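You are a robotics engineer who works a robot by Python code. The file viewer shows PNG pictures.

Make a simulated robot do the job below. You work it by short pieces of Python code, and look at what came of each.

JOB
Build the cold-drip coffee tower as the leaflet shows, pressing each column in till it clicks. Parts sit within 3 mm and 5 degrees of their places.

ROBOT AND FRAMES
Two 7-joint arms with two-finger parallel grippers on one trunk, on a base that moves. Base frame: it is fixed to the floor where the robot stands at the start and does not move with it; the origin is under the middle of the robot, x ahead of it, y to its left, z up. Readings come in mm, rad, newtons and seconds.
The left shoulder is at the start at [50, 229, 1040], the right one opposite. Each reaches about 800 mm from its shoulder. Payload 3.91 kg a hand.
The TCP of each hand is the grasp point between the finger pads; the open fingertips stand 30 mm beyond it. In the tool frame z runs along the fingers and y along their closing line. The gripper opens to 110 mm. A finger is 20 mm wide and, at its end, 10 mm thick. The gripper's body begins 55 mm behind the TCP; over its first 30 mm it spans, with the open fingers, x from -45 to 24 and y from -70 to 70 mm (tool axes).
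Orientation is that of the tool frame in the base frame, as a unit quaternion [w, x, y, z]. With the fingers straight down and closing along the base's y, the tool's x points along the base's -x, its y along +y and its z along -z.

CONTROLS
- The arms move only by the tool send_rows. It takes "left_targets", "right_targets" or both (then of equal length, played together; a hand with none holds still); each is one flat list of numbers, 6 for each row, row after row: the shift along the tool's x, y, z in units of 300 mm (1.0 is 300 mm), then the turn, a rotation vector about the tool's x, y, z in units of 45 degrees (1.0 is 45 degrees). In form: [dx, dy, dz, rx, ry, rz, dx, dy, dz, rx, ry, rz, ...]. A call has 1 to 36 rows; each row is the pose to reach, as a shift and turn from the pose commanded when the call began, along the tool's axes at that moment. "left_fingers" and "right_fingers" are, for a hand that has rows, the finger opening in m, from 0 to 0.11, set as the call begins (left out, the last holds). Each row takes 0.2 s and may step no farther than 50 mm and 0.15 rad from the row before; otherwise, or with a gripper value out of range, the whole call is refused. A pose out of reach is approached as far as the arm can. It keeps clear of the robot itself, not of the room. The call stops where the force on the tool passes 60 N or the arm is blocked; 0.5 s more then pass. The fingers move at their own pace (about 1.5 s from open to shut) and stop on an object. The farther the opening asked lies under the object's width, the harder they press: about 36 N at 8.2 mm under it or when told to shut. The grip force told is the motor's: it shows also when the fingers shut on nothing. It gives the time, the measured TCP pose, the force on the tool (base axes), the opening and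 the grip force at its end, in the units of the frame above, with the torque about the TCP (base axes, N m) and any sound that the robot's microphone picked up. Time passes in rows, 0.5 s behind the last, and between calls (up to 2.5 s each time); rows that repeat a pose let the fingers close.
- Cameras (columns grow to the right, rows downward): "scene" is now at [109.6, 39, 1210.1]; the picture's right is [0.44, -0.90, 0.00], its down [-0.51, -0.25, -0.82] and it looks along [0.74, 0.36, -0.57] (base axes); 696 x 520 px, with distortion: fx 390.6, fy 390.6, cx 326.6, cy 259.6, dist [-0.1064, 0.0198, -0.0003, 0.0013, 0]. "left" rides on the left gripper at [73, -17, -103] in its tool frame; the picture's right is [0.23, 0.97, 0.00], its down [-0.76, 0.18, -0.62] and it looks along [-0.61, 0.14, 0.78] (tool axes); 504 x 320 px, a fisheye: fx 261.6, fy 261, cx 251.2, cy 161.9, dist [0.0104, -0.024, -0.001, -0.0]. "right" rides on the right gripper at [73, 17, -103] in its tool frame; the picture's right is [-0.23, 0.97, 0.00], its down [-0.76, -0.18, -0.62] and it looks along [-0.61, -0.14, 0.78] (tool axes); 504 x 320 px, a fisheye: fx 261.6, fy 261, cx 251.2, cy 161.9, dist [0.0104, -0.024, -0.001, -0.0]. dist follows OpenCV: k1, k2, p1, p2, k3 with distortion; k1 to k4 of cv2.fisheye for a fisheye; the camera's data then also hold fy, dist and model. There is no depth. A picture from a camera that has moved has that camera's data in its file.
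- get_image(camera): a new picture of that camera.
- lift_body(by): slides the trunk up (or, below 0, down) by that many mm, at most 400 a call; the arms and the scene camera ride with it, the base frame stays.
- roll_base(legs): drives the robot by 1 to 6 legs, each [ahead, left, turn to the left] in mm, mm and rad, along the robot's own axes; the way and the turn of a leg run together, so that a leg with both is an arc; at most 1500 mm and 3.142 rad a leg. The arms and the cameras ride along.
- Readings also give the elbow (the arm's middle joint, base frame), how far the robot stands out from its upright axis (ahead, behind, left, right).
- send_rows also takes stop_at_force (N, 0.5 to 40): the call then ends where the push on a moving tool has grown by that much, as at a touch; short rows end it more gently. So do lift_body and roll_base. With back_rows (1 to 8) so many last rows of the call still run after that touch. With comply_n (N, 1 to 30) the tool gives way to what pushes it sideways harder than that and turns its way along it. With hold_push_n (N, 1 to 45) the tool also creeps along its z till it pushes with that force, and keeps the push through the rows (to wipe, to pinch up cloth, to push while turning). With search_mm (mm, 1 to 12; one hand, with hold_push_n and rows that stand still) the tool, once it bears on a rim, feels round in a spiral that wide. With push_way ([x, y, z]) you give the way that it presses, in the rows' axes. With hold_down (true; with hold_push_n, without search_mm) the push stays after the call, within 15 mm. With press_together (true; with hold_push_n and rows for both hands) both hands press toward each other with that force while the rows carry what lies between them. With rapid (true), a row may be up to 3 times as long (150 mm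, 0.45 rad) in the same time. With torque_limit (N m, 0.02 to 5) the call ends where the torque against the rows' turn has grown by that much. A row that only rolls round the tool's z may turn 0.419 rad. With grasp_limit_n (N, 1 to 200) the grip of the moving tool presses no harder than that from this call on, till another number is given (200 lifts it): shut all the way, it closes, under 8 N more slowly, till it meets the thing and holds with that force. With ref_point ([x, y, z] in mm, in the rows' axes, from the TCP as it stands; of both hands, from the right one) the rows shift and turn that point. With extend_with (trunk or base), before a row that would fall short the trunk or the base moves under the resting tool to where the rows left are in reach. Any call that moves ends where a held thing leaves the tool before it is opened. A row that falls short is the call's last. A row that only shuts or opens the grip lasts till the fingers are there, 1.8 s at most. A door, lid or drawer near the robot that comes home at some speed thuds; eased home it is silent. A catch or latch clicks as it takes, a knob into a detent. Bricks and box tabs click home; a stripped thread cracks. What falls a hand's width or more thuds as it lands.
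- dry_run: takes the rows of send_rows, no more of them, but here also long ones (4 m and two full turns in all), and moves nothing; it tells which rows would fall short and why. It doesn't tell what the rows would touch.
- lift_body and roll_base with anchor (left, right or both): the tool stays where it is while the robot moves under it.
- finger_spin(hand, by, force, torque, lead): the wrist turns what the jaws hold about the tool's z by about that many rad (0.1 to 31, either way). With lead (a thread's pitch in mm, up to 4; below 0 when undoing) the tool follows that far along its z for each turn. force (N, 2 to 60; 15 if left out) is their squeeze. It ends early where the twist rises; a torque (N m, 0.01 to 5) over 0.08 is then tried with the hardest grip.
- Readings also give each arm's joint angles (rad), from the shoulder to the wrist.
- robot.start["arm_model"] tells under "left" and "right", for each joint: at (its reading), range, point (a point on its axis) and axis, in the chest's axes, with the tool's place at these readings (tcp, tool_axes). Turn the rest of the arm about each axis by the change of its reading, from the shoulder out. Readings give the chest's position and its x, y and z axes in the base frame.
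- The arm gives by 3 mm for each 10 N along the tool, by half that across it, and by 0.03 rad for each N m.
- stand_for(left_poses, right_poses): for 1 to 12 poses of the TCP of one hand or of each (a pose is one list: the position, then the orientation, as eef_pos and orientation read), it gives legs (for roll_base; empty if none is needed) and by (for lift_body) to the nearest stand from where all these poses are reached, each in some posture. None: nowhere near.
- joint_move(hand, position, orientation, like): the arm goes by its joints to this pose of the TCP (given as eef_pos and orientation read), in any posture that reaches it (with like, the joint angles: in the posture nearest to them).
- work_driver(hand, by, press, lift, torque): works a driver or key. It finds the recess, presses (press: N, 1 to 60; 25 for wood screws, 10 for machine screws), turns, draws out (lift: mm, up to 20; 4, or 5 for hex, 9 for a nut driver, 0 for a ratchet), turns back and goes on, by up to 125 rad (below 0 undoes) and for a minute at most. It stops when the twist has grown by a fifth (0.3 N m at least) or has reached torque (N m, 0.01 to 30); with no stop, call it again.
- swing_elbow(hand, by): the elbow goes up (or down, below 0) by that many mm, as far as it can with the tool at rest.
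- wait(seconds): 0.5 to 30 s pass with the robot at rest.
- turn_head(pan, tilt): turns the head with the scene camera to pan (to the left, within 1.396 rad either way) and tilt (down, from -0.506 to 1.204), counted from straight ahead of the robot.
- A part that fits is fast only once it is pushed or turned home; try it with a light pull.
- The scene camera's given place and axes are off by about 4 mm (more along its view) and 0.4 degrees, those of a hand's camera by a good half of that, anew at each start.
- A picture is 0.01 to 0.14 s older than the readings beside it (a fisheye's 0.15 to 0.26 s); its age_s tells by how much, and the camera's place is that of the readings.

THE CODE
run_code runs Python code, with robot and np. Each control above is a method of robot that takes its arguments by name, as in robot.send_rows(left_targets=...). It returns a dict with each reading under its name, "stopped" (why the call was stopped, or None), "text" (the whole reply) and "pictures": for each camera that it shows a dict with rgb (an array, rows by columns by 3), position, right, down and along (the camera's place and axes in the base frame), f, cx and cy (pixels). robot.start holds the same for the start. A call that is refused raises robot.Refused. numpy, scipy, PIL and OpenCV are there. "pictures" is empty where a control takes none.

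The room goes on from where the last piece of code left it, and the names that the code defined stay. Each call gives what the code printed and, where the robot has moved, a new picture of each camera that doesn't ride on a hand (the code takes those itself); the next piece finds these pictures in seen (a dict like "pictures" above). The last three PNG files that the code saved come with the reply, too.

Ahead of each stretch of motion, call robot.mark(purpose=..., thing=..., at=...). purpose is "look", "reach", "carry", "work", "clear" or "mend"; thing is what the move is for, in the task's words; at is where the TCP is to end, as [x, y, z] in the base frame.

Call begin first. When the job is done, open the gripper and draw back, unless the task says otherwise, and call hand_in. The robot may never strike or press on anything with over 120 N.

Request:
begin()

```text
The code runs in /workdir/runs/start0.
clock: 0.0
left_eef_pos: [313.6, 473.7, 902.4]
left_orientation: [0.0, 0.001, 1.0, 0.0]
left_force: [-1.0, -0.5, -0.1]
left_torque: [0.03, 0.05, 0.04]
left_opening: 110.2
left_finger_force: 0.0
left_joint angles: [0.815, 1.796, -0.759, 1.997, 1.738, -1.569, 0.265]
left_elbow: [22.0, 533.9, 1090.8]
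right_eef_pos: [328.5, -126.4, 900.8]
right_orientation: [0.0, 0.0, 1.0, 0.0]
right_force: [0.7, 0.7, 0.6]
right_torque: [0.01, 0.02, 0.03]
right_opening: 110.2
right_finger_force: 0.0
right_joint angles: [1.232, 0.63, -1.019, 2.243, -1.578, 2.007, -1.606]
right_elbow: [297.8, -400.2, 964.1]
trunk travel left (down, up): [-260.0, 243.0]
robot x, y, heading: [0.8, 3.3, 0.002]
stands out: [374.0, 295.0, 595.0, 467.0]
chest position: [0.5, 0.2, 1039.6]
chest axes: [[1.0, 0.0, 0.0], [0.0, 1.0, 0.0], [0.0, 0.0, 1.0]]
head pan, tilt: [0.452, 0.607]
at 0 s; pictures: scene
```

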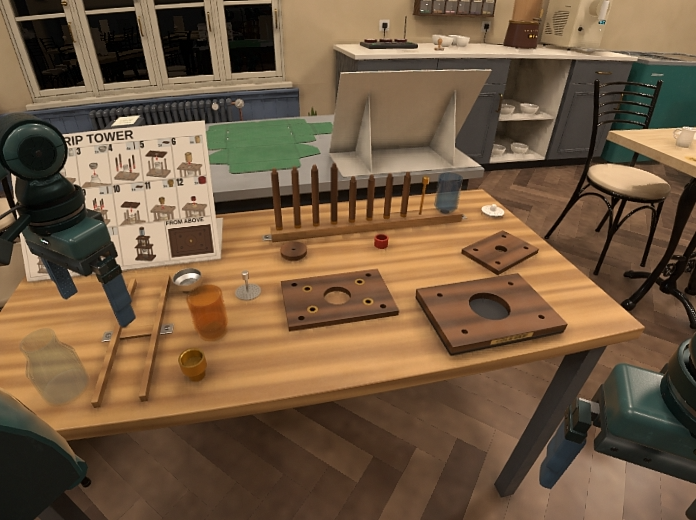

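```python
import numpy as np, cv2, json
from PIL import Image
print(robot.start.keys())
print(robot.start['arm_model'])
def save(p,name,scale=2):
    im=Image.fromarray(p['rgb']); im=im.resize((im.width*scale,im.height*scale),Image.LANCZOS); im.save(name)
P={}
for c in ['scene','left','right']:
    r=robot.get_image(camera=c)
    p=r['pictures'][c]; P[c]=p
    print(c,{k:v for k,v in p.items() if k!='rgb'})
    save(p,c+'.png',2 if c=='scene' else 3)
print(r['text'])
print([a for a in dir(robot) if not a.startswith('_')])
```

```text
dict_keys(['stopped', 'text', 'clock', 'left_eef_pos', 'left_orientation', 'left_force', 'left_torque', 'left_opening', 'left_finger_force', 'left_joint angles', 'left_elbow', 'right_eef_pos', 'right_orientation', 'right_force', 'right_torque', 'right_opening', 'right_finger_force', 'right_joint angles', 'right_elbow', 'trunk travel left (down, up)', 'robot x, y, heading', 'stands out', 'chest position', 'chest axes', 'head pan, tilt', 'pictures', 'arm_model'])
{'left': {'at': [0.81524, 1.79664, -0.75974, 1.99683, 1.73887, -1.5687, 0.26494], 'range': [[-1.15192, 2.96706], [-0.40143, 2.56563], [-2.56563, 2.56563], [0.03491, 2.51327], [-2.86234, 2.86234], [-2.00713, 2.00713], [-3.00197, 3.00197]], 'point': [[50.0, 164.6, 0.0], [50.0, 229.0, 0.0], [34.8, 319.6, 14.3], [19.2, 534.2, 48.9], [117.0, 528.1, 52.1], [313.9, 474.5, 51.7], [313.9, 474.6, -3.3]], 'axis': [[0.0, -1.0, 0.0], [0.6857, 0.0, 0.7279], [0.163, -0.9746, -0.1535], [0.042, 0.1623, -0.9858], [-0.965, 0.2623, 0.0021], [-0.2623, -0.965, -0.0003], [0.0, -0.0003, 1.0]], 'slides': [False, False, False, False, False, False, False], 'tcp': [313.9, 474.6, -138.3], 'tool_axes': [[-1.0, 0.0004, 0.0], [0.0004, 1.0, 0.0003], [0.0, 0.0003, -1.0]]}, 'right': {'at': [1.23203, 0.62919, -1.0198,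 2.2424, -1.57813, 2.00783, -1.60605], 'range': [[-1.15192, 2.96706], [-0.40143, 2.56563], [-2.56563, 2.56563], [0.03491, 2.51327], [-2.86234, 2.86234], [-2.00713, 2.00713], [-3.00197, 3.00197]], 'point': [[50.0, -164.6, 0.0], [50.0, -229.0, 0.0], [120.9, -283.7, -25.0], [299.3, -397.7, -76.7], [322.4, -311.4, -36.2], [328.9, -126.7, 50.1], [328.9, -126.7, -4.9]], 'axis': [[0.0, -1.0, 0.0], [-0.3323, 0.0, -0.9432], [0.7625, -0.5885, -0.2686], [-0.0076, -0.4233, 0.906], [0.0319, 0.9054, 0.4233], [-0.9994, 0.0352, 0.0], [0.0, 0.0, -1.0]], 'slides': [False, False, False, False, False, False, False], 'tcp': [328.9, -126.7, -139.9], 'tool_axes': [[-1.0, 0.0, 0.0], [0.0, 1.0, 0.0], [0.0, 0.0, -1.0]]}}
scene {'position': array([ 109.6,   39. , 1210.1]), 'right': array([ 0.4369, -0.8995,  0.    ]), 'down': array([-0.5134, -0.2493, -0.8212]), 'along': array([ 0.7386,  0.3587, -0.5707]), 'f': 390.6, 'cx': 326.6, 'cy': 259.6, 'fy': 390.6, 'dist': array([-0.1064,  0.0198, -0.0003,  0.0013,  0.    ]), 'model': 'radial', 'age_s': 0.021}
left {'position': array([ 240.6,  456.7, 1004.6]), 'right': array([-0.2279,  0.9736, -0.001 ]), 'down': array([0.7616, 0.179 , 0.6229]), 'along': array([ 0.6067,  0.1412, -0.7823]), 'f': 261.6, 'cx': 251.2, 'cy': 161.9, 'fy': 261.0, 'dist': array([ 0.0104, -0.024 , -0.001 , -0.    ]), 'model': 'fisheye', 'age_s': 0.174}
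right {'position': array([ 255.6, -108.6, 1004.2]), 'right': array([ 0.2264,  0.974 , -0.    ]), 'down': array([ 0.7619, -0.1771,  0.623 ]), 'along': array([ 0.6068, -0.1411, -0.7823]), 'f': 261.6, 'cx': 251.2, 'cy': 161.9, 'fy': 261.0, 'dist': array([ 0.0104, -0.024 , -0.001 , -0.    ]), 'model': 'fisheye', 'age_s': 0.184}
taken
['Refused', 'start']
at 0 s; pictures: scene.png, left.png, right.png
```

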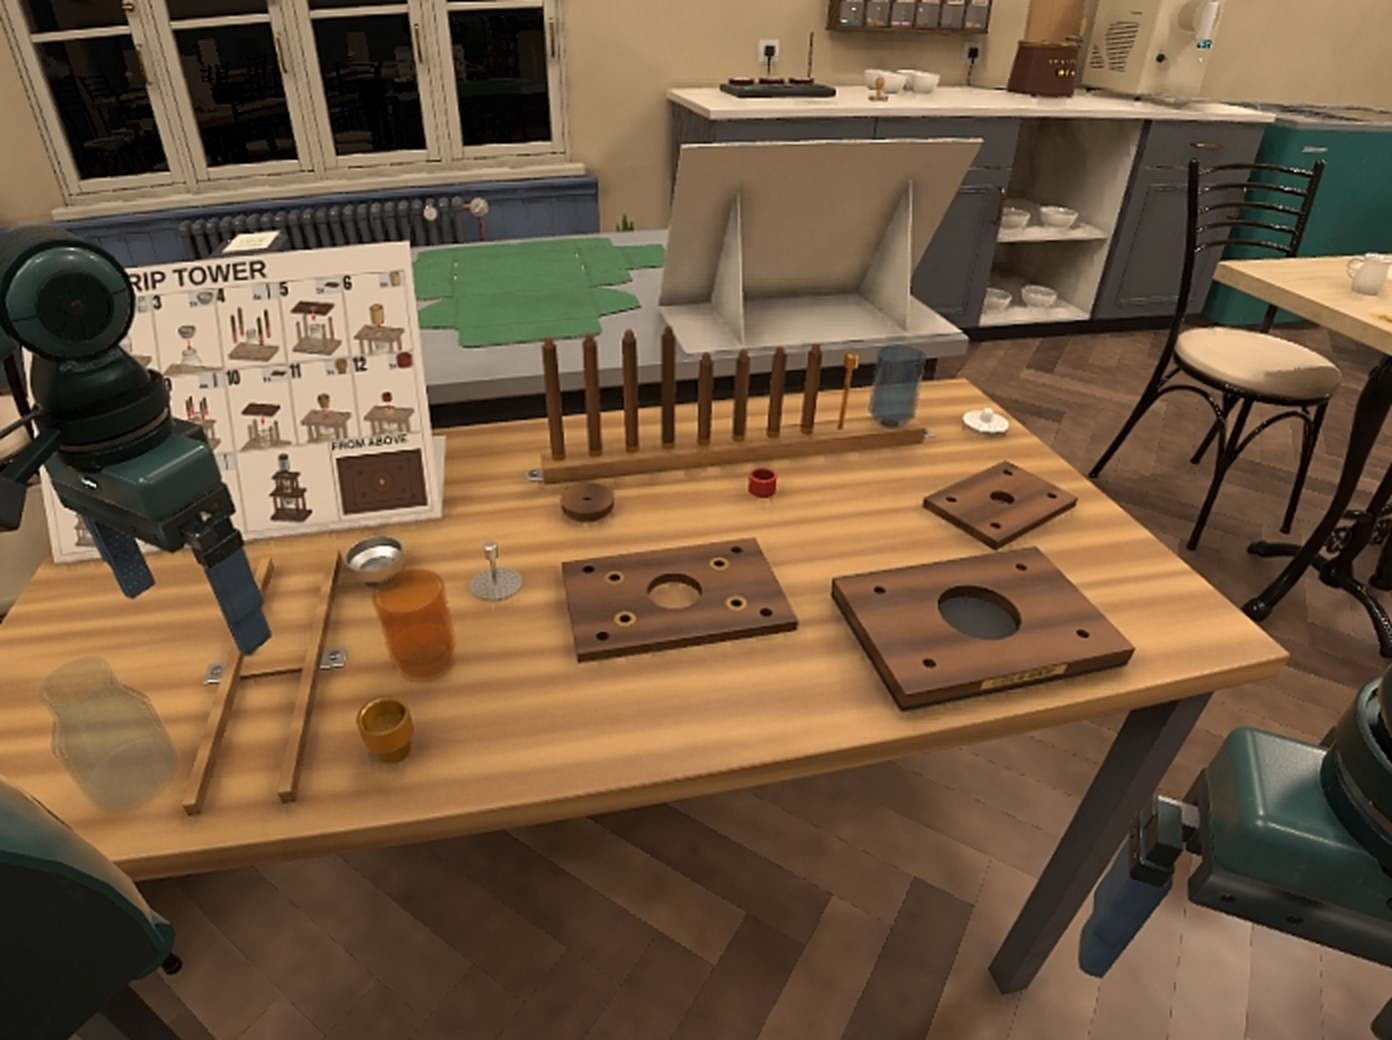

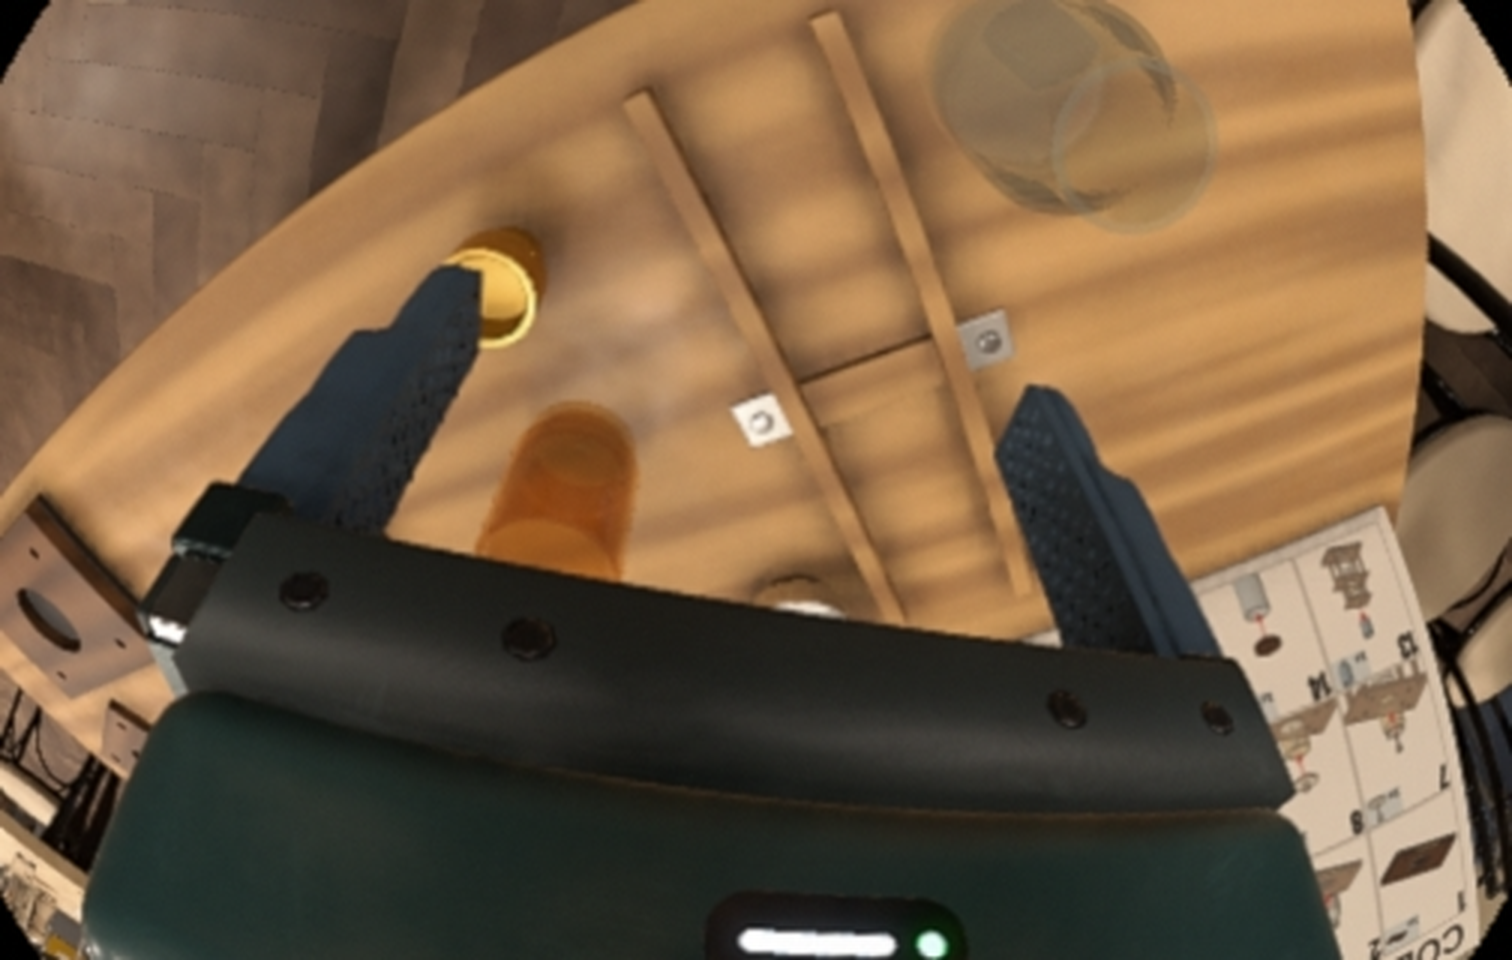

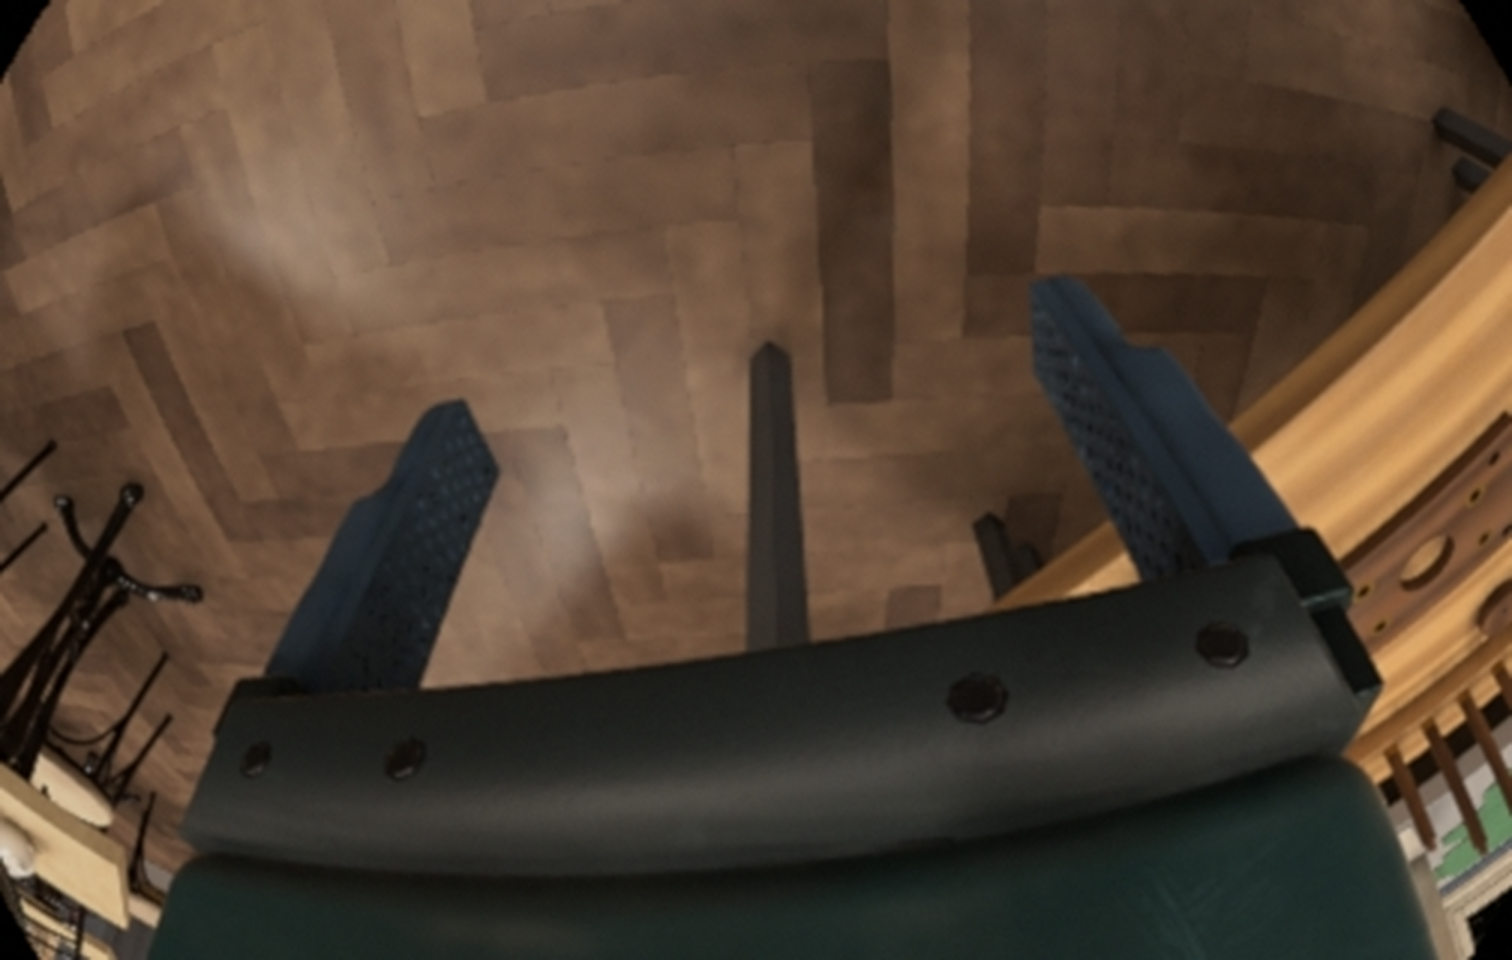

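```python
from scipy.spatial.transform import Rotation as Rot
def crop(p,x0,y0,x1,y1,s,name,grid=0):
    im=Image.fromarray(p['rgb']).crop((x0,y0,x1,y1)).resize(((x1-x0)*s,(y1-y0)*s),Image.BICUBIC)
    if grid:
        from PIL import ImageDraw
        d=ImageDraw.Draw(im)
        for x in range((x0//grid+1)*grid,x1,grid):
            X=(x-x0+0.5)*s; d.line([(X,0),(X,8)],fill=(0,255,255)); d.text((X+2,8),str(x),fill=(0,255,255))
        for y in range((y0//grid+1)*grid,y1,grid):
            Y=(y-y0+0.5)*s; d.line([(0,Y),(8,Y)],fill=(0,255,255)); d.text((10,Y-5),str(y),fill=(0,255,255))
    im.save(name)
def K(p): return np.array([[p['f'],0,p['cx']],[0,p['fy'],p['cy']],[0,0,1.]])
def Rc(p):
    R=np.array([p['right'],p['down'],p['along']],float).T
    u,_,vt=np.linalg.svd(R); return u@vt
def rays(p,uv):
    uv=np.array(uv,float).reshape(-1,1,2)
    if p['model']=='fisheye': n=cv2.fisheye.undistortPoints(uv,K(p),np.array(p['dist'],float))
    else: n=cv2.undistortPointsIter(uv,K(p),np.array(p['dist'],float),None,None,(3,50,1e-9))
    n=n.reshape(-1,2); d=np.c_[n,np.ones(len(n))]@Rc(p).T
    return d/np.linalg.norm(d,axis=1)[:,None]
def onz(p,uv,z):
    d=rays(p,uv); o=np.array(p['position'],float); t=(z-o[2])/d[:,2]; return o+d*t[:,None]
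def proj(p,X):
    X=np.array(X,float).reshape(-1,3); c=(X-p['position'])@Rc(p)
    if p['model']=='fisheye':
        r=np.hypot(c[:,0],c[:,1]); th=np.arctan2(r,c[:,2]); k=p['dist']
        td=th*(1+k[0]*th**2+k[1]*th**4+k[2]*th**6+k[3]*th**8); s=td/np.maximum(r,1e-9)
        return np.c_[p['f']*c[:,0]*s+p['cx'],p['fy']*c[:,1]*s+p['cy']]
    uv,_=cv2.projectPoints(c.reshape(-1,1,3),np.zeros(3),np.zeros(3),K(p),np.array(p['dist'],float)); return uv.reshape(-1,2)
def tri(obs):
    A=np.zeros((3,3));b=np.zeros(3)
    for p,uv in obs:
        d=rays(p,uv)[0];M=np.eye(3)-np.outer(d,d);A+=M;b+=M@p['position']
    X=np.linalg.solve(A,b)
    return X,[np.round(proj(p,X)[0]-uv,1) for p,uv in obs]
def snap(c,n=6):
    ims=[]
    for i in range(n):
        p=robot.get_image(camera=c)['pictures'][c]; ims.append(p['rgb'].astype(float))
    p=dict(p); p['f32']=np.mean(ims,0); p['rgb']=np.clip(p['f32']+.5,0,255).astype(np.uint8); p['sd']=np.std(ims,0).mean(); return p
np.set_printoptions(precision=2,suppress=True,linewidth=160)
S0=snap('scene',8); L0=snap('left',8); R0=snap('right',4); print(S0['sd'],L0['sd'])
crop(S0,50,115,230,275,8,'a.png')
im=Image.fromarray(L0['rgb']).crop((390,160,504,320)).resize((114*8,160*8),Image.BICUBIC).rotate(170,expand=True,resample=Image.BICUBIC); im.save('b.png')
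print(tri([(S0,(167,329)),(L0,(253.5,140))]))
print(tri([(S0,(107,336.5)),(L0,(329,113.5))]))
r=robot.get_image(camera='scene'); print(r.keys(), r['text'])
```

```text
0.6871958492537776 5.478767107532689
(array([419.91, 501.42, 727.42]), [array([ 0. , -0.1]), array([ 0. , -0.1])])
(array([356.15, 580.16, 731.38]), [array([ 0.8, -0.9]), array([ 0.6, -1.5])])
dict_keys(['stopped', 'text', 'taken', 'pictures']) taken
at 0 s; pictures: a.png, b.png
```

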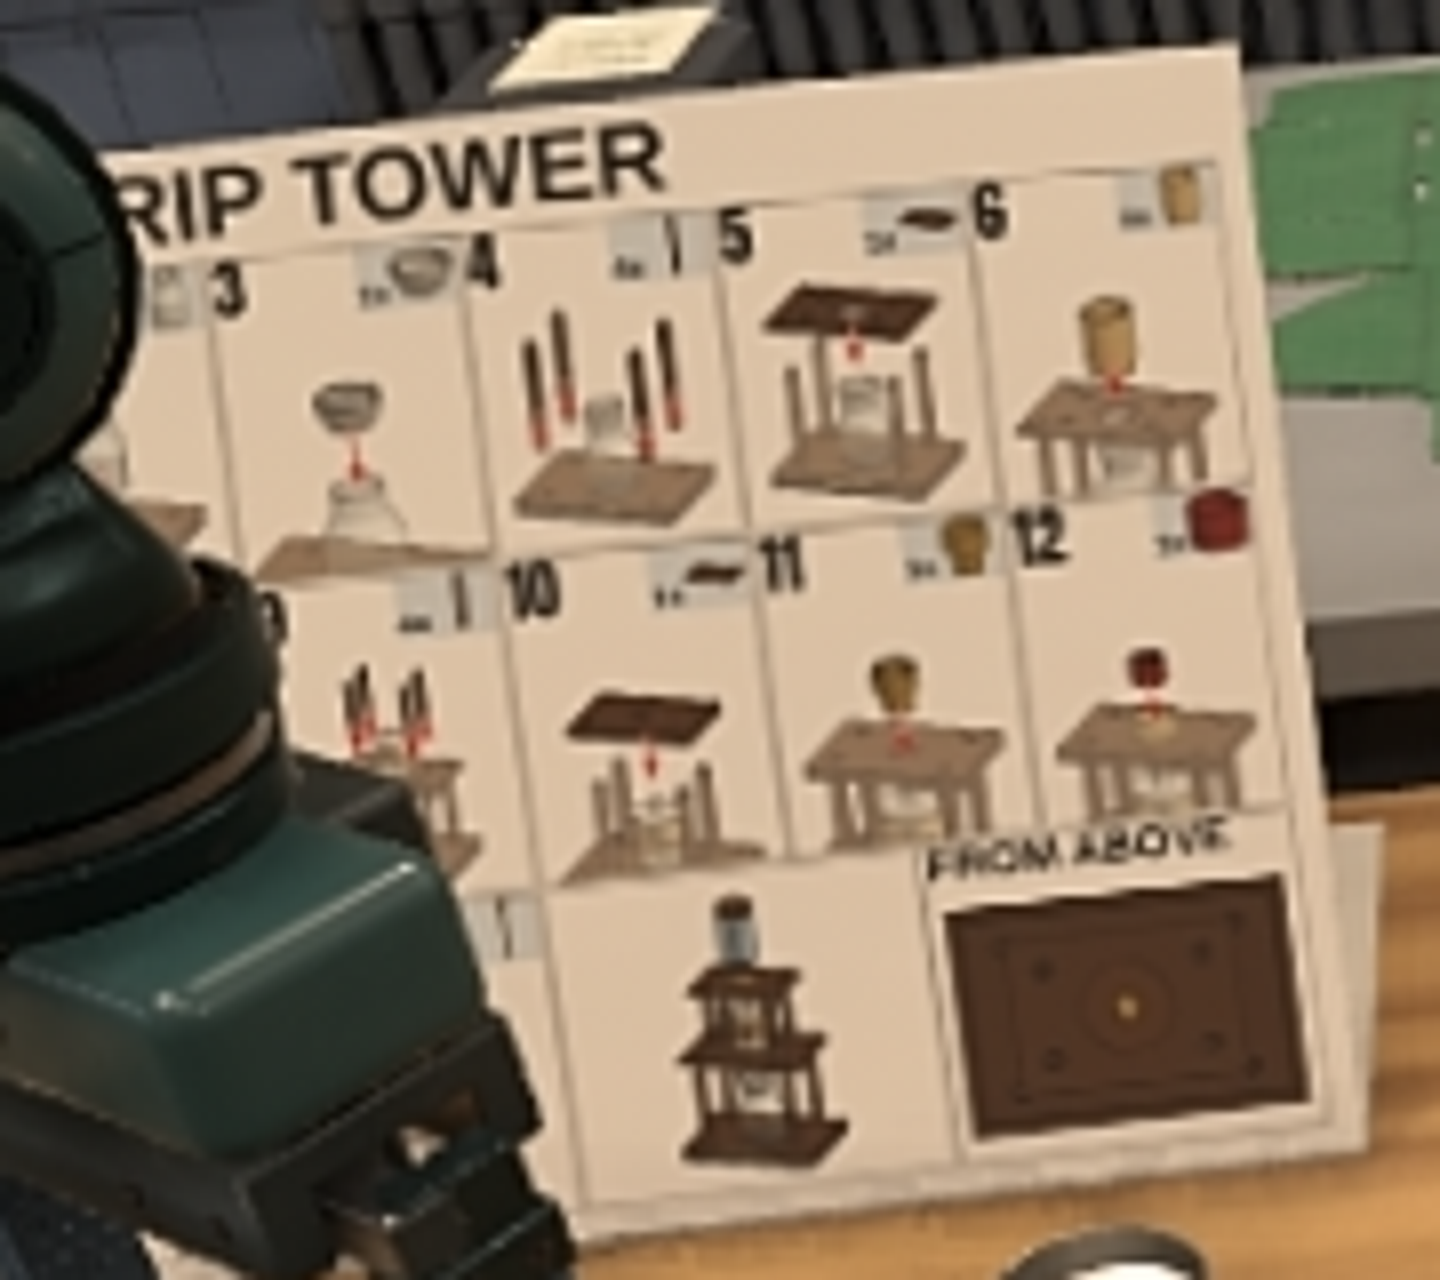

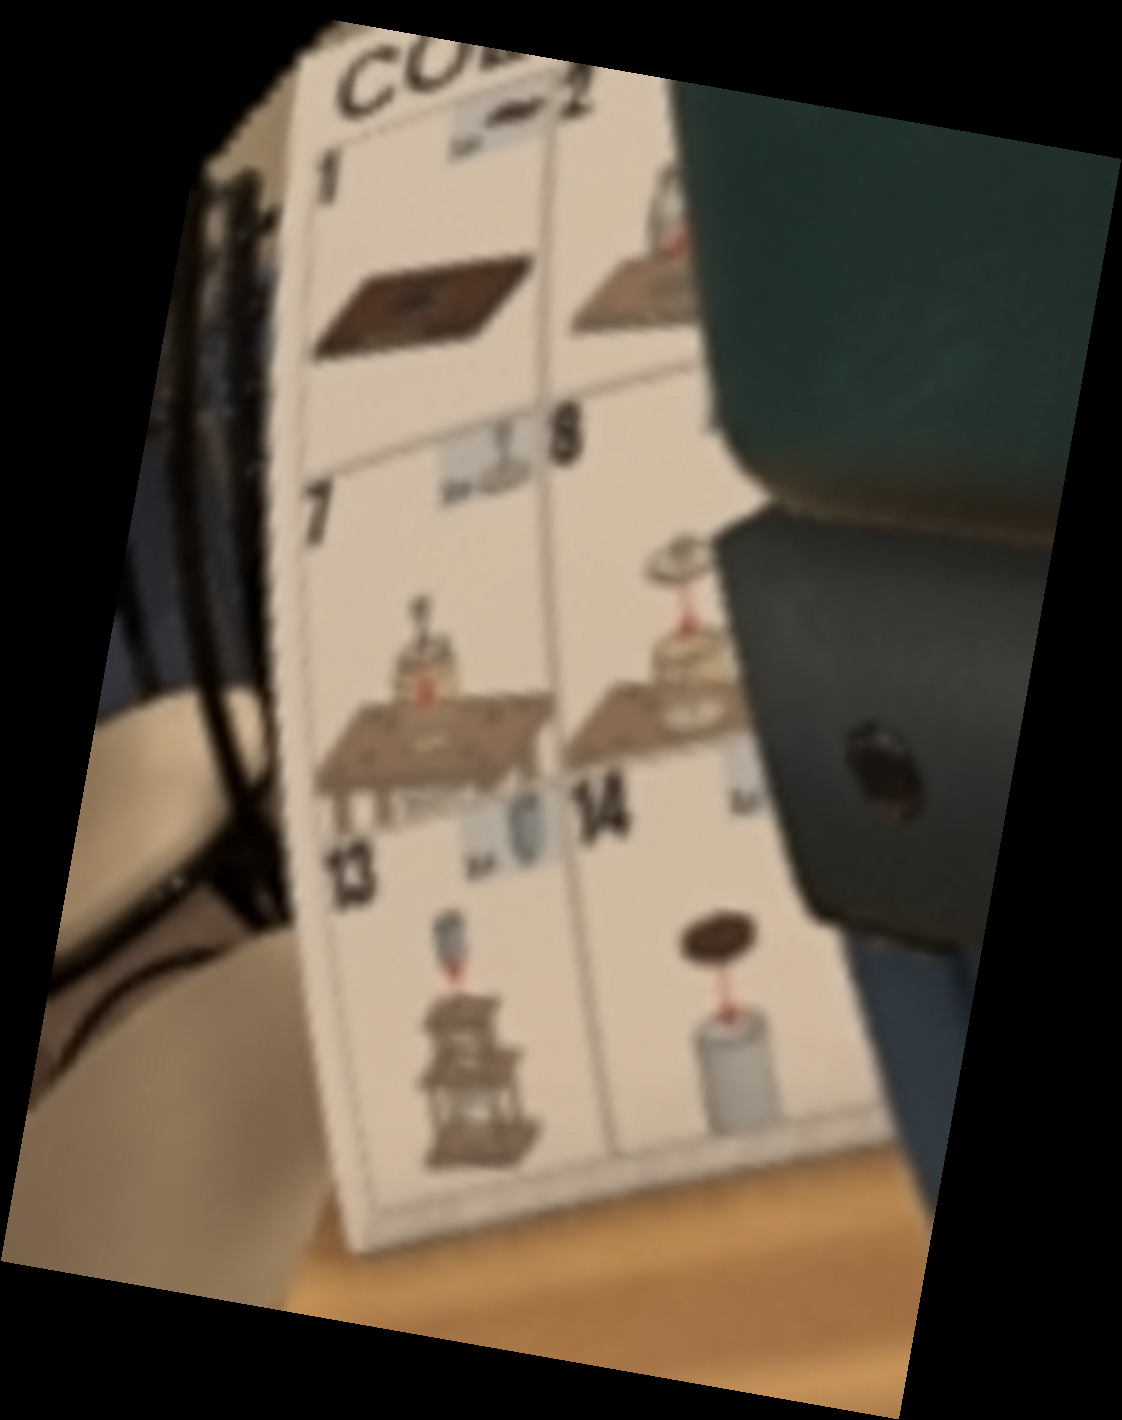

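```python
ZT=725
pts=dict(tableFR=(643,329),tableFL=(60,430),tableBR=(483,189),tableB=(225,212),tableL=(25,281),tableL2=(0,312),
 carafe=(62,385),valve=(194,373),chamber=(210,328),funnel=(188,287),filt=(248,291),lid=(293,252),seal=(381,243),white=(492,211),res=(446,208),
 rackL=(272,240),rackR=(464,219),railA=(95,404),railB=(143,398),railC=(134,283),railD=(170,280),leafR=(221,258),leafL=(28,281))
for k,v in pts.items(): print(k,onz(S0,v,ZT)[0])
print('base',onz(S0,[(416,289),(517,273.5),(567,324),(451,349)],ZT+16))
print('mid',onz(S0,[(280.5,281),(377,269),(398.5,310),(288,327)],ZT+12))
print('top',onz(S0,[(461,249),(502,230),(539,249),(499,271)],ZT+12))
print('leg',onz(S0,[(503,495)],0))
crop(S0,255,150,520,275,6,'a.png',20)
crop(S0,0,260,275,420,5,'b.png',20)
crop(S0,270,220,580,370,5,'c.png',20)
```

```text
tableFR [ 789.74 -275.11  725.  ]
tableFL [198.55 497.28 725.  ]
tableBR [1279.5    82.53  725.  ]
tableB [819.12 685.21 725.  ]
tableL [381.36 892.05 725.  ]
tableL2 [297.13 839.6  725.  ]
carafe [250.17 565.04 725.  ]
valve [368.22 394.69 725.  ]
chamber [458.38 436.31 725.  ]
funnel [529.46 551.82 725.  ]
filt [573.07 435.44 725.  ]
lid [731.38 424.71 725.  ]
seal [853.37 259.81 725.  ]
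white [1141.34   41.2   725.  ]
res [1100.84  159.11  725.  ]
rackL [753.97 494.77 725.  ]
rackR [1059.64  103.58  725.  ]
railA [253.05 488.21 725.  ]
railB [295.95 431.71 725.  ]
railC [488.41 663.48 725.  ]
railD [530.18 602.01 725.  ]
leafR [641.08 556.42 725.  ]
leafL [384.62 885.58 725.  ]
base [[ 702.78  137.5   741.  ]
 [ 842.04  -38.61  741.  ]
 [ 722.6  -133.1   741.  ]
 [ 577.97   45.1   741.  ]]
mid [[615.71 385.85 737.  ]
 [736.68 228.48 737.  ]
 [635.54 150.82 737.  ]
 [511.83 307.62 737.  ]]
top [[ 890.41   84.33  737.  ]
 [1022.33    7.06  737.  ]
 [ 971.2   -80.36  737.  ]
 [ 840.77   -3.48  737.  ]]
leg [[ 792.51 -216.93    0.  ]]
at 0 s; pictures: a.png, b.png, c.png
```

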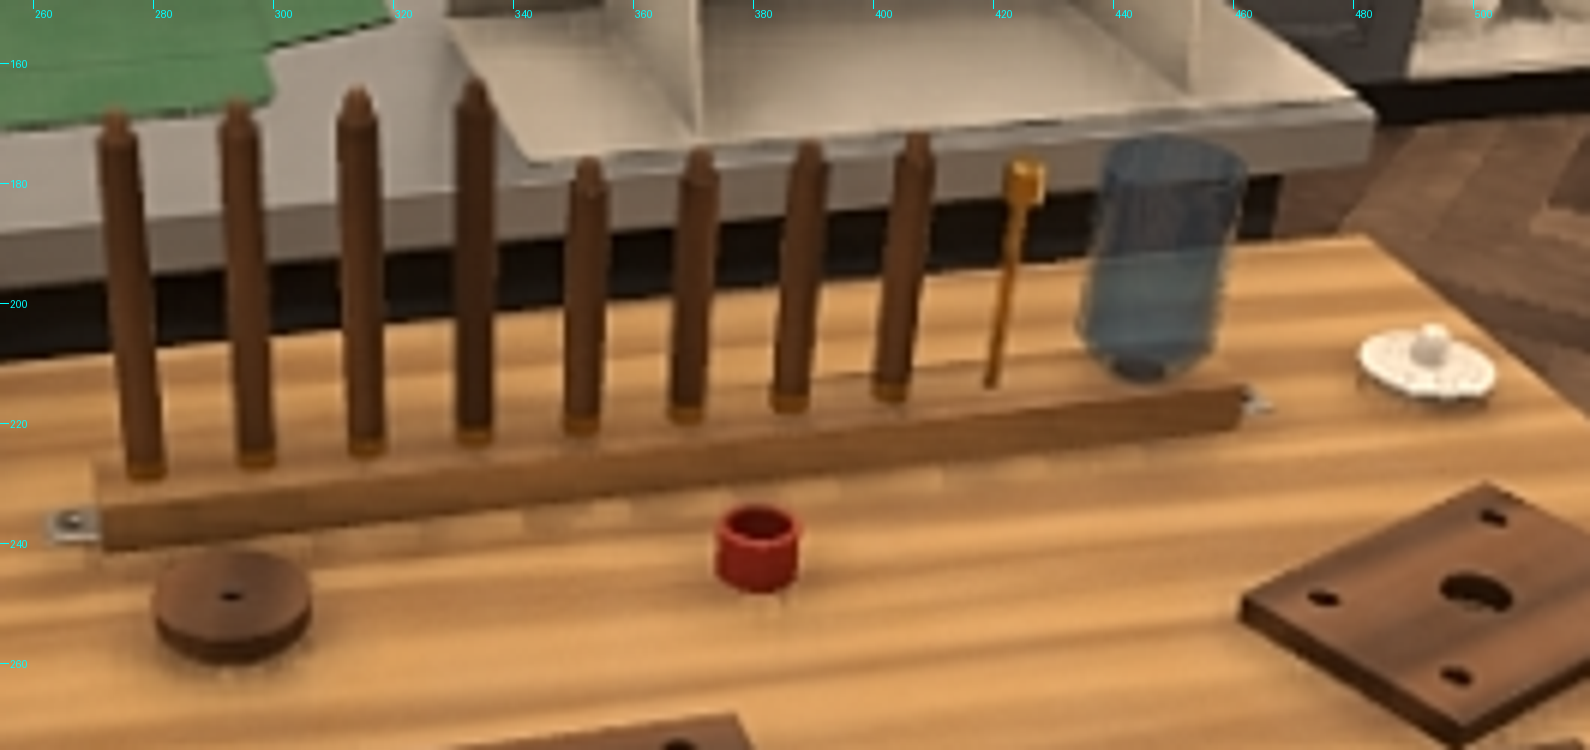

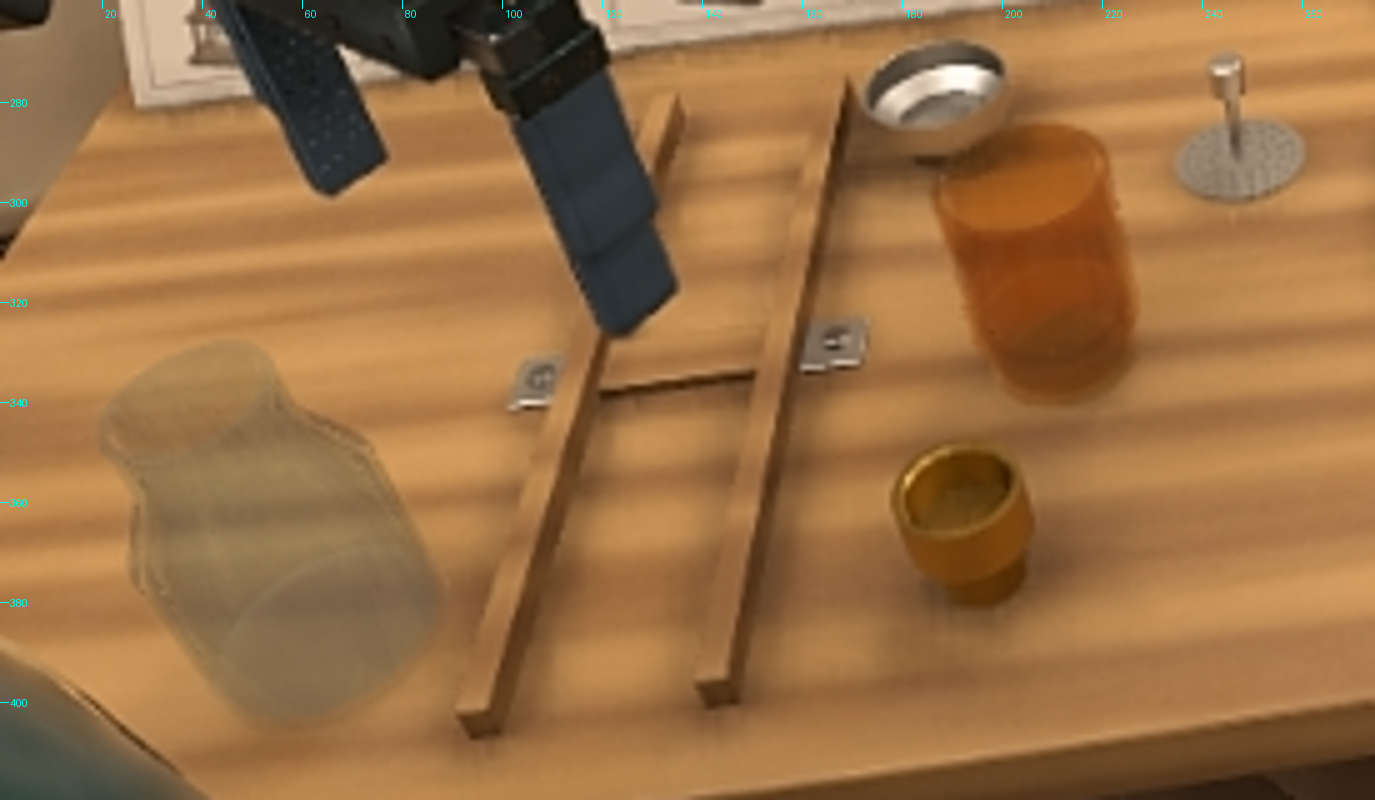

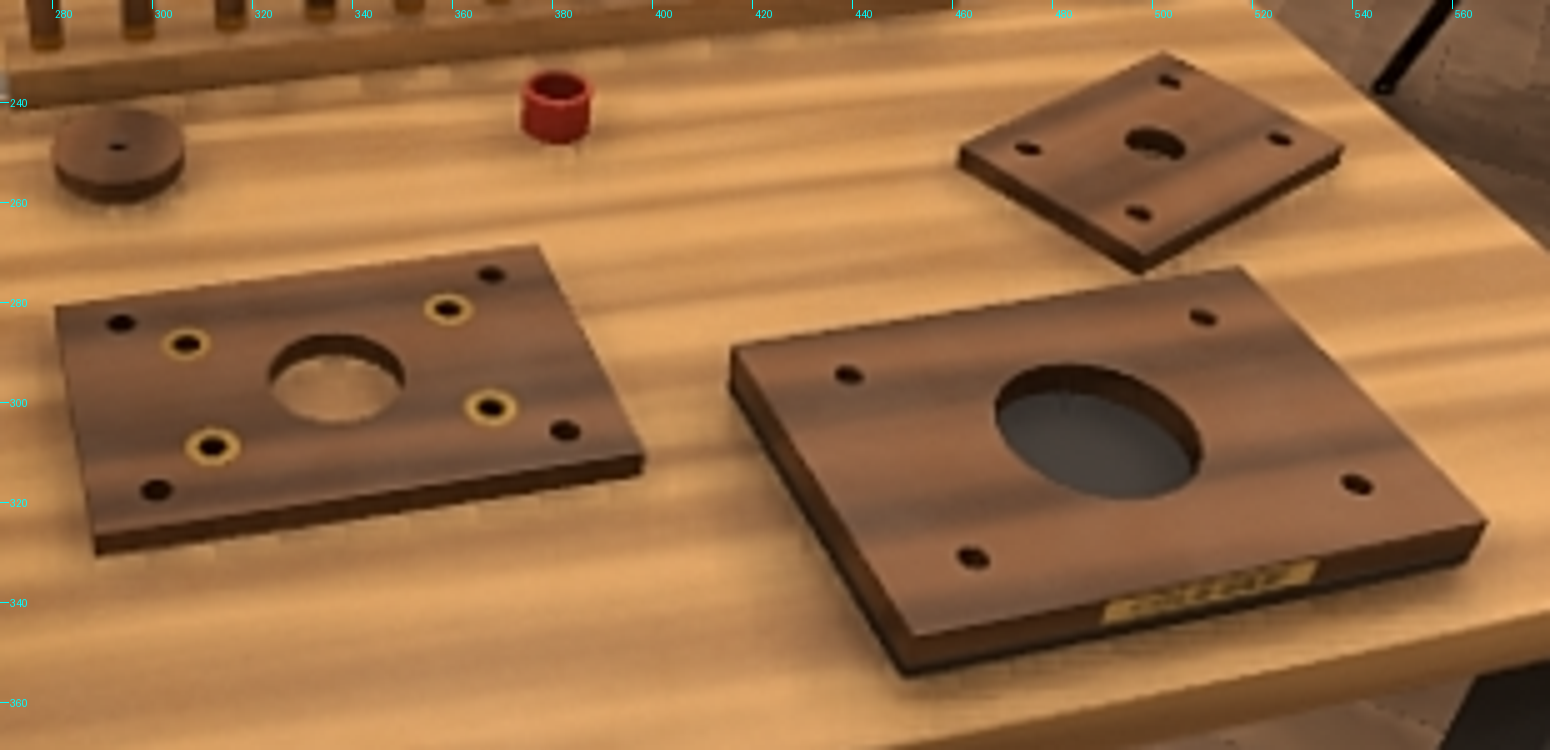

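```python
robot.mark(purpose="look",thing="room between the robot and the table",at=[328.5,-126.4,900.8])
r=robot.turn_head(pan=0.0,tilt=1.2)
print(r['text'])
S1=snap('scene',4); print({k:v for k,v in S1.items() if k not in('rgb','f32')})
save(S1,'a.png',2)
```

```text
clock: 1.4
left_eef_pos: [313.6, 473.7, 902.5]
left_orientation: [0.0, 0.001, 1.0, 0.0]
left_force: [-0.5, -0.3, -1.0]
left_torque: [0.02, -0.01, -0.02]
left_opening: 110.2
left_finger_force: 0.0
left_joint angles: [0.815, 1.796, -0.759, 1.997, 1.738, -1.569, 0.265]
left_elbow: [22.0, 533.9, 1090.8]
right_eef_pos: [328.5, -126.4, 900.8]
right_orientation: [0.0, 0.0, 1.0, 0.0]
right_force: [-0.8, 0.8, -0.4]
right_torque: [-0.02, -0.01, 0.0]
right_opening: 110.2
right_finger_force: 0.1
right_joint angles: [1.232, 0.63, -1.019, 2.243, -1.578, 2.007, -1.606]
right_elbow: [297.8, -400.2, 964.1]
trunk travel left (down, up): [-260.0, 243.0]
robot x, y, heading: [0.8, 3.3, 0.002]
stands out: [374.0, 295.0, 595.0, 467.0]
chest position: [0.5, 0.2, 1039.6]
chest axes: [[1.0, 0.0, 0.0], [0.0, 1.0, 0.0], [0.0, 0.0, 1.0]]
head pan, tilt: [0.0, 1.199]
{'position': array([  85.8,   -0. , 1165.7]), 'right': array([-0., -1.,  0.]), 'down': array([-0.93,  0.  , -0.36]), 'along': array([ 0.36, -0.  , -0.93]), 'f': 390.6, 'cx': 326.6, 'cy': 259.6, 'fy': 390.6, 'dist': array([-0.11,  0.02, -0.  ,  0.  ,  0.  ]), 'model': 'radial', 'age_s': 0.049, 'sd': np.float64(0.6027427812322168)}
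at 1 s; pictures: scene, a.png
```

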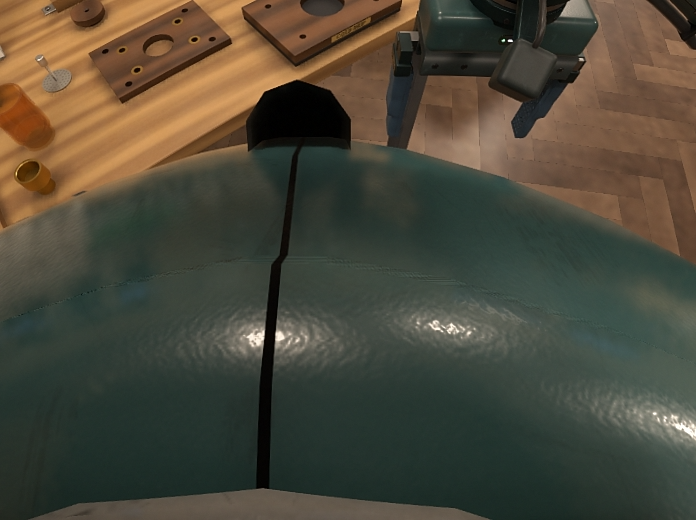

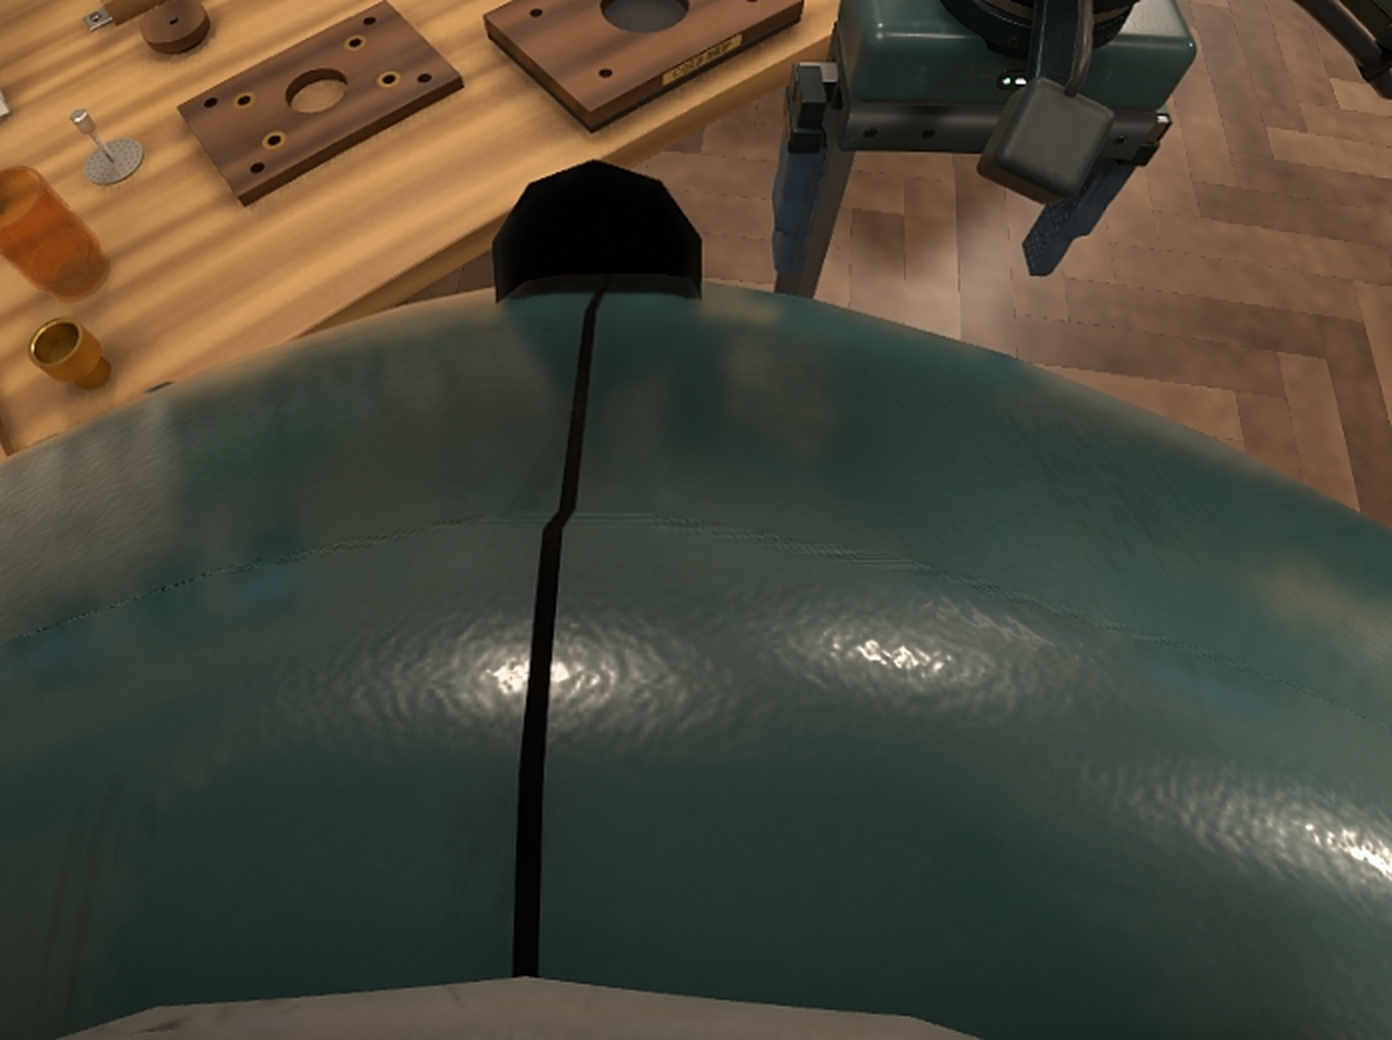

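```python
print(onz(R0,[(30,0),(250,0),(470,0),(500,30)],0)); print(onz(R0,[(30,0),(250,0),(470,0),(500,30)],300)); print(onz(L0,[(30,0),(3,30),(120,0)],0))
AM=robot.start['arm_model']
TH=0.653
def Rz(a): return Rot.from_rotvec([0,0,a]).as_matrix()
def Ry(a): return Rot.from_rotvec([0,a,0]).as_matrix()
def Rx(a): return Rot.from_rotvec([a,0,0]).as_matrix()
RT=Rz(TH)
def T2B(p): return np.array(p,float)@RT.T
def B2T(p): return np.array(p,float)@RT
RD=np.diag([-1.,1,-1])
def ori(yaw=0,pitch=0,flip=False):
    # table-frame tool axes: fingers lean forward by pitch (deg) along heading yaw (deg)
    R=Rz(np.radians(yaw))@Ry(-np.radians(pitch))@RD
    return R@Rz(np.pi) if flip else R
def rod(a,t):
    Kx=np.array([[0,-a[2],a[1]],[a[2],0,-a[0]],[-a[1],a[0],0]]); return np.eye(3)+np.sin(t)*Kx+(1-np.cos(t))*Kx@Kx
MD={h:dict(at=np.array(AM[h]['at']),lim=np.array(AM[h]['range']),pt=np.array(AM[h]['point']),ax=np.array([np.array(a)/np.linalg.norm(a) for a in AM[h]['axis']]),tcp=np.array(AM[h]['tcp']),R=np.array(AM[h]['tool_axes']).T) for h in AM}
def fk(h,q):
    m=MD[h];R=np.eye(3);t=np.zeros(3);P=[];A=[]
    for i in range(7):
        P.append(R@m['pt'][i]+t);A.append(R@m['ax'][i])
        Ri=rod(m['ax'][i],q[i]-m['at'][i]);t=t+R@(m['pt'][i]-Ri@m['pt'][i]);R=R@Ri
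    return R@m['tcp']+t,R@m['R'],np.array(P),np.array(A)
def ik(h,p,R,q0,it=80,cent=0.05):
    m=MD[h];q=np.array(q0,float);lo,hi=m['lim'].T;mid=(lo+hi)/2
    for k in range(it):
        x,Rr,P,A=fk(h,q);e=np.r_[(p-x)/300,Rot.from_matrix(R@Rr.T).as_rotvec()]
        J=np.r_[np.cross(A,x-P).T/300,A.T]
        Ji=J.T@np.linalg.inv(J@J.T+1e-3*np.eye(6))
        dq=Ji@e
        if k<it-15: dq+=(np.eye(7)-Ji@J)@(-cent*8*((q-mid)/((hi-lo)/2))**5)
        n=np.abs(dq).max()
        if n>.3:dq*=.3/n
        q=np.clip(q+dq,lo,hi)
    x,Rr,P,A=fk(h,q)
    return q,np.linalg.norm(p-x),np.linalg.norm(Rot.from_matrix(R@Rr.T).as_rotvec()),np.minimum(q-lo,hi-q).min(),P
x,R,P,A=fk('left',MD['left']['at']); print(np.linalg.norm(P[3]-P[1]),np.linalg.norm(P[5]-P[3]))
qL=MD['left']['at'];qR=MD['right']['at']
for h in AM:
    x,R,P,A=fk(h,np.zeros(7)); print(h,x,R,P,A,sep='\n')
for k,v in pts.items(): print(k,B2T(onz(S0,v,ZT)[0]))
```

```text
[[ -126.07 -1065.27     0.  ]
 [  306.    -124.77     0.  ]
 [  337.43   899.13    -0.  ]
 [  472.05  1167.98     0.  ]]
[[ -12.05 -779.47  300.  ]
 [ 290.94 -119.94  300.  ]
 [ 312.98  598.07  300.  ]
 [ 407.39  786.61  300.  ]]
[[ 321.88 -572.6     0.  ]
 [ 460.16 -816.4    -0.  ]
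 [ 353.59  -39.86    0.  ]]
310.62338933184026 300.69921848917403
left
[  49.95  228.96 -800.01]
[[-1. -0. -0.]
 [-0.  1. -0.]
 [ 0. -0. -1.]]
[[  50.    164.6     0.  ]
 [  50.    229.      0.  ]
 [  49.99  229.05  -92.97]
 [  70.03  228.98 -309.98]
 [  49.97  229.02 -405.95]
 [  49.99  228.93 -610.01]
 [  49.97  229.01 -665.01]]
[[ 0. -1.  0.]
 [ 1.  0.  0.]
 [ 0.  0.  1.]
 [-0. -1.  0.]
 [ 0.  0.  1.]
 [-0. -1.  0.]
 [ 0.  0.  1.]]
right
[  50.02 -229.11 -799.98]
[[-1.  0.  0.]
 [ 0.  1. -0.]
 [-0. -0. -1.]]
[[  50.   -164.6     0.  ]
 [  50.   -229.      0.  ]
 [  49.98 -228.98  -92.97]
 [  69.96 -229.06 -309.99]
 [  49.92 -229.06 -406.01]
 [  49.99 -229.09 -609.98]
 [  50.   -229.09 -664.98]]
[[ 0. -1.  0.]
 [-1.  0. -0.]
 [ 0. -0. -1.]
 [-0. -1.  0.]
 [ 0. -0. -1.]
 [-0. -1.  0.]
 [ 0. -0. -1.]]
tableFR [ 460.12 -698.34  725.  ]
tableFL [459.83 274.34 725.  ]
tableBR [1066.4  -711.84  725.  ]
tableB [1066.92   46.56  725.  ]
tableL [844.88 476.83 725.  ]
tableL2 [746.12 486.34 725.  ]
carafe [542.   296.79 725.  ]
valve [532.26  89.77 725.  ]
chamber [629.16  68.05 725.  ]
funnel [755.8 116.6 725. ]
filt [719.73  -2.32 725.  ]
lid [ 838.95 -107.03  725.  ]
seal [ 835.65 -312.13  725.  ]
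white [ 931.56 -660.72  725.  ]
res [ 971.03 -542.46  725.  ]
rackL [899.46 -65.12 725.  ]
rackR [ 904.57 -561.54  725.  ]
railA [497.61 234.02 725.  ]
railB [497.35 163.08 725.  ]
railC [791.04 230.23 725.  ]
railD [786.87 156.04 725.  ]
leafR [847.25  52.44 725.  ]
leafL [843.54 469.7  725.  ]
at 1 s; pictures: none, as the robot has not moved
```

```python
def quat(R):
    q=Rot.from_matrix(R).as_quat(); return [q[3],q[0],q[1],q[2]]
def q2R(q): return Rot.from_quat([q[1],q[2],q[3],q[0]]).as_matrix()
def pose(p,R): return [float(v) for v in list(T2B(p))+quat(RT@R)]
for pit in (0,15,30):
    Lp=[pose([542,297,800],ori()),pose([566,-430,810],ori(-40)),pose([925,-90,890],ori(0,pit)),pose([925,-235,890],ori(-15,pit))]
    Rp=[pose([925,-285,860],ori(15,pit)),pose([931,-661,770],ori(-10,pit)),pose([566,-430,1000],ori(40,pit))]
    r=robot.stand_for(left_poses=Lp,right_poses=Rp); print(pit,r)
    r=robot.stand_for(left_poses=Lp[2:]); print(pit,r)
```

```text
0 {'stopped': None, 'text': 'legs: None\nby: None', 'legs': None, 'by': None, 'pictures': {}}
0 {'stopped': None, 'text': 'legs: [[300.0, 0.0, 0.0], [0.0, 0.0, -0.262]]\nby: 0.0', 'legs': [[300.0, 0.0, 0.0], [0.0, 0.0, -0.262]], 'by': 0.0, 'pictures': {}}
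15 {'stopped': None, 'text': 'legs: None\nby: None', 'legs': None, 'by': None, 'pictures': {}}
15 {'stopped': None, 'text': 'legs: [[300.0, 0.0, 0.0]]\nby: 0.0', 'legs': [[300.0, 0.0, 0.0]], 'by': 0.0, 'pictures': {}}
30 {'stopped': None, 'text': 'legs: [[450.0, -75.0, 0.0], [0.0, 0.0, 0.524]]\nby: -100.0', 'legs': [[450.0, -75.0, 0.0], [0.0, 0.0, 0.524]], 'by': -100.0, 'pictures': {}}
30 {'stopped': None, 'text': 'legs: [[300.0, 0.0, 0.0]]\nby: 0.0', 'legs': [[300.0, 0.0, 0.0]], 'by': 0.0, 'pictures': {}}
at 1 s; pictures: scene
```

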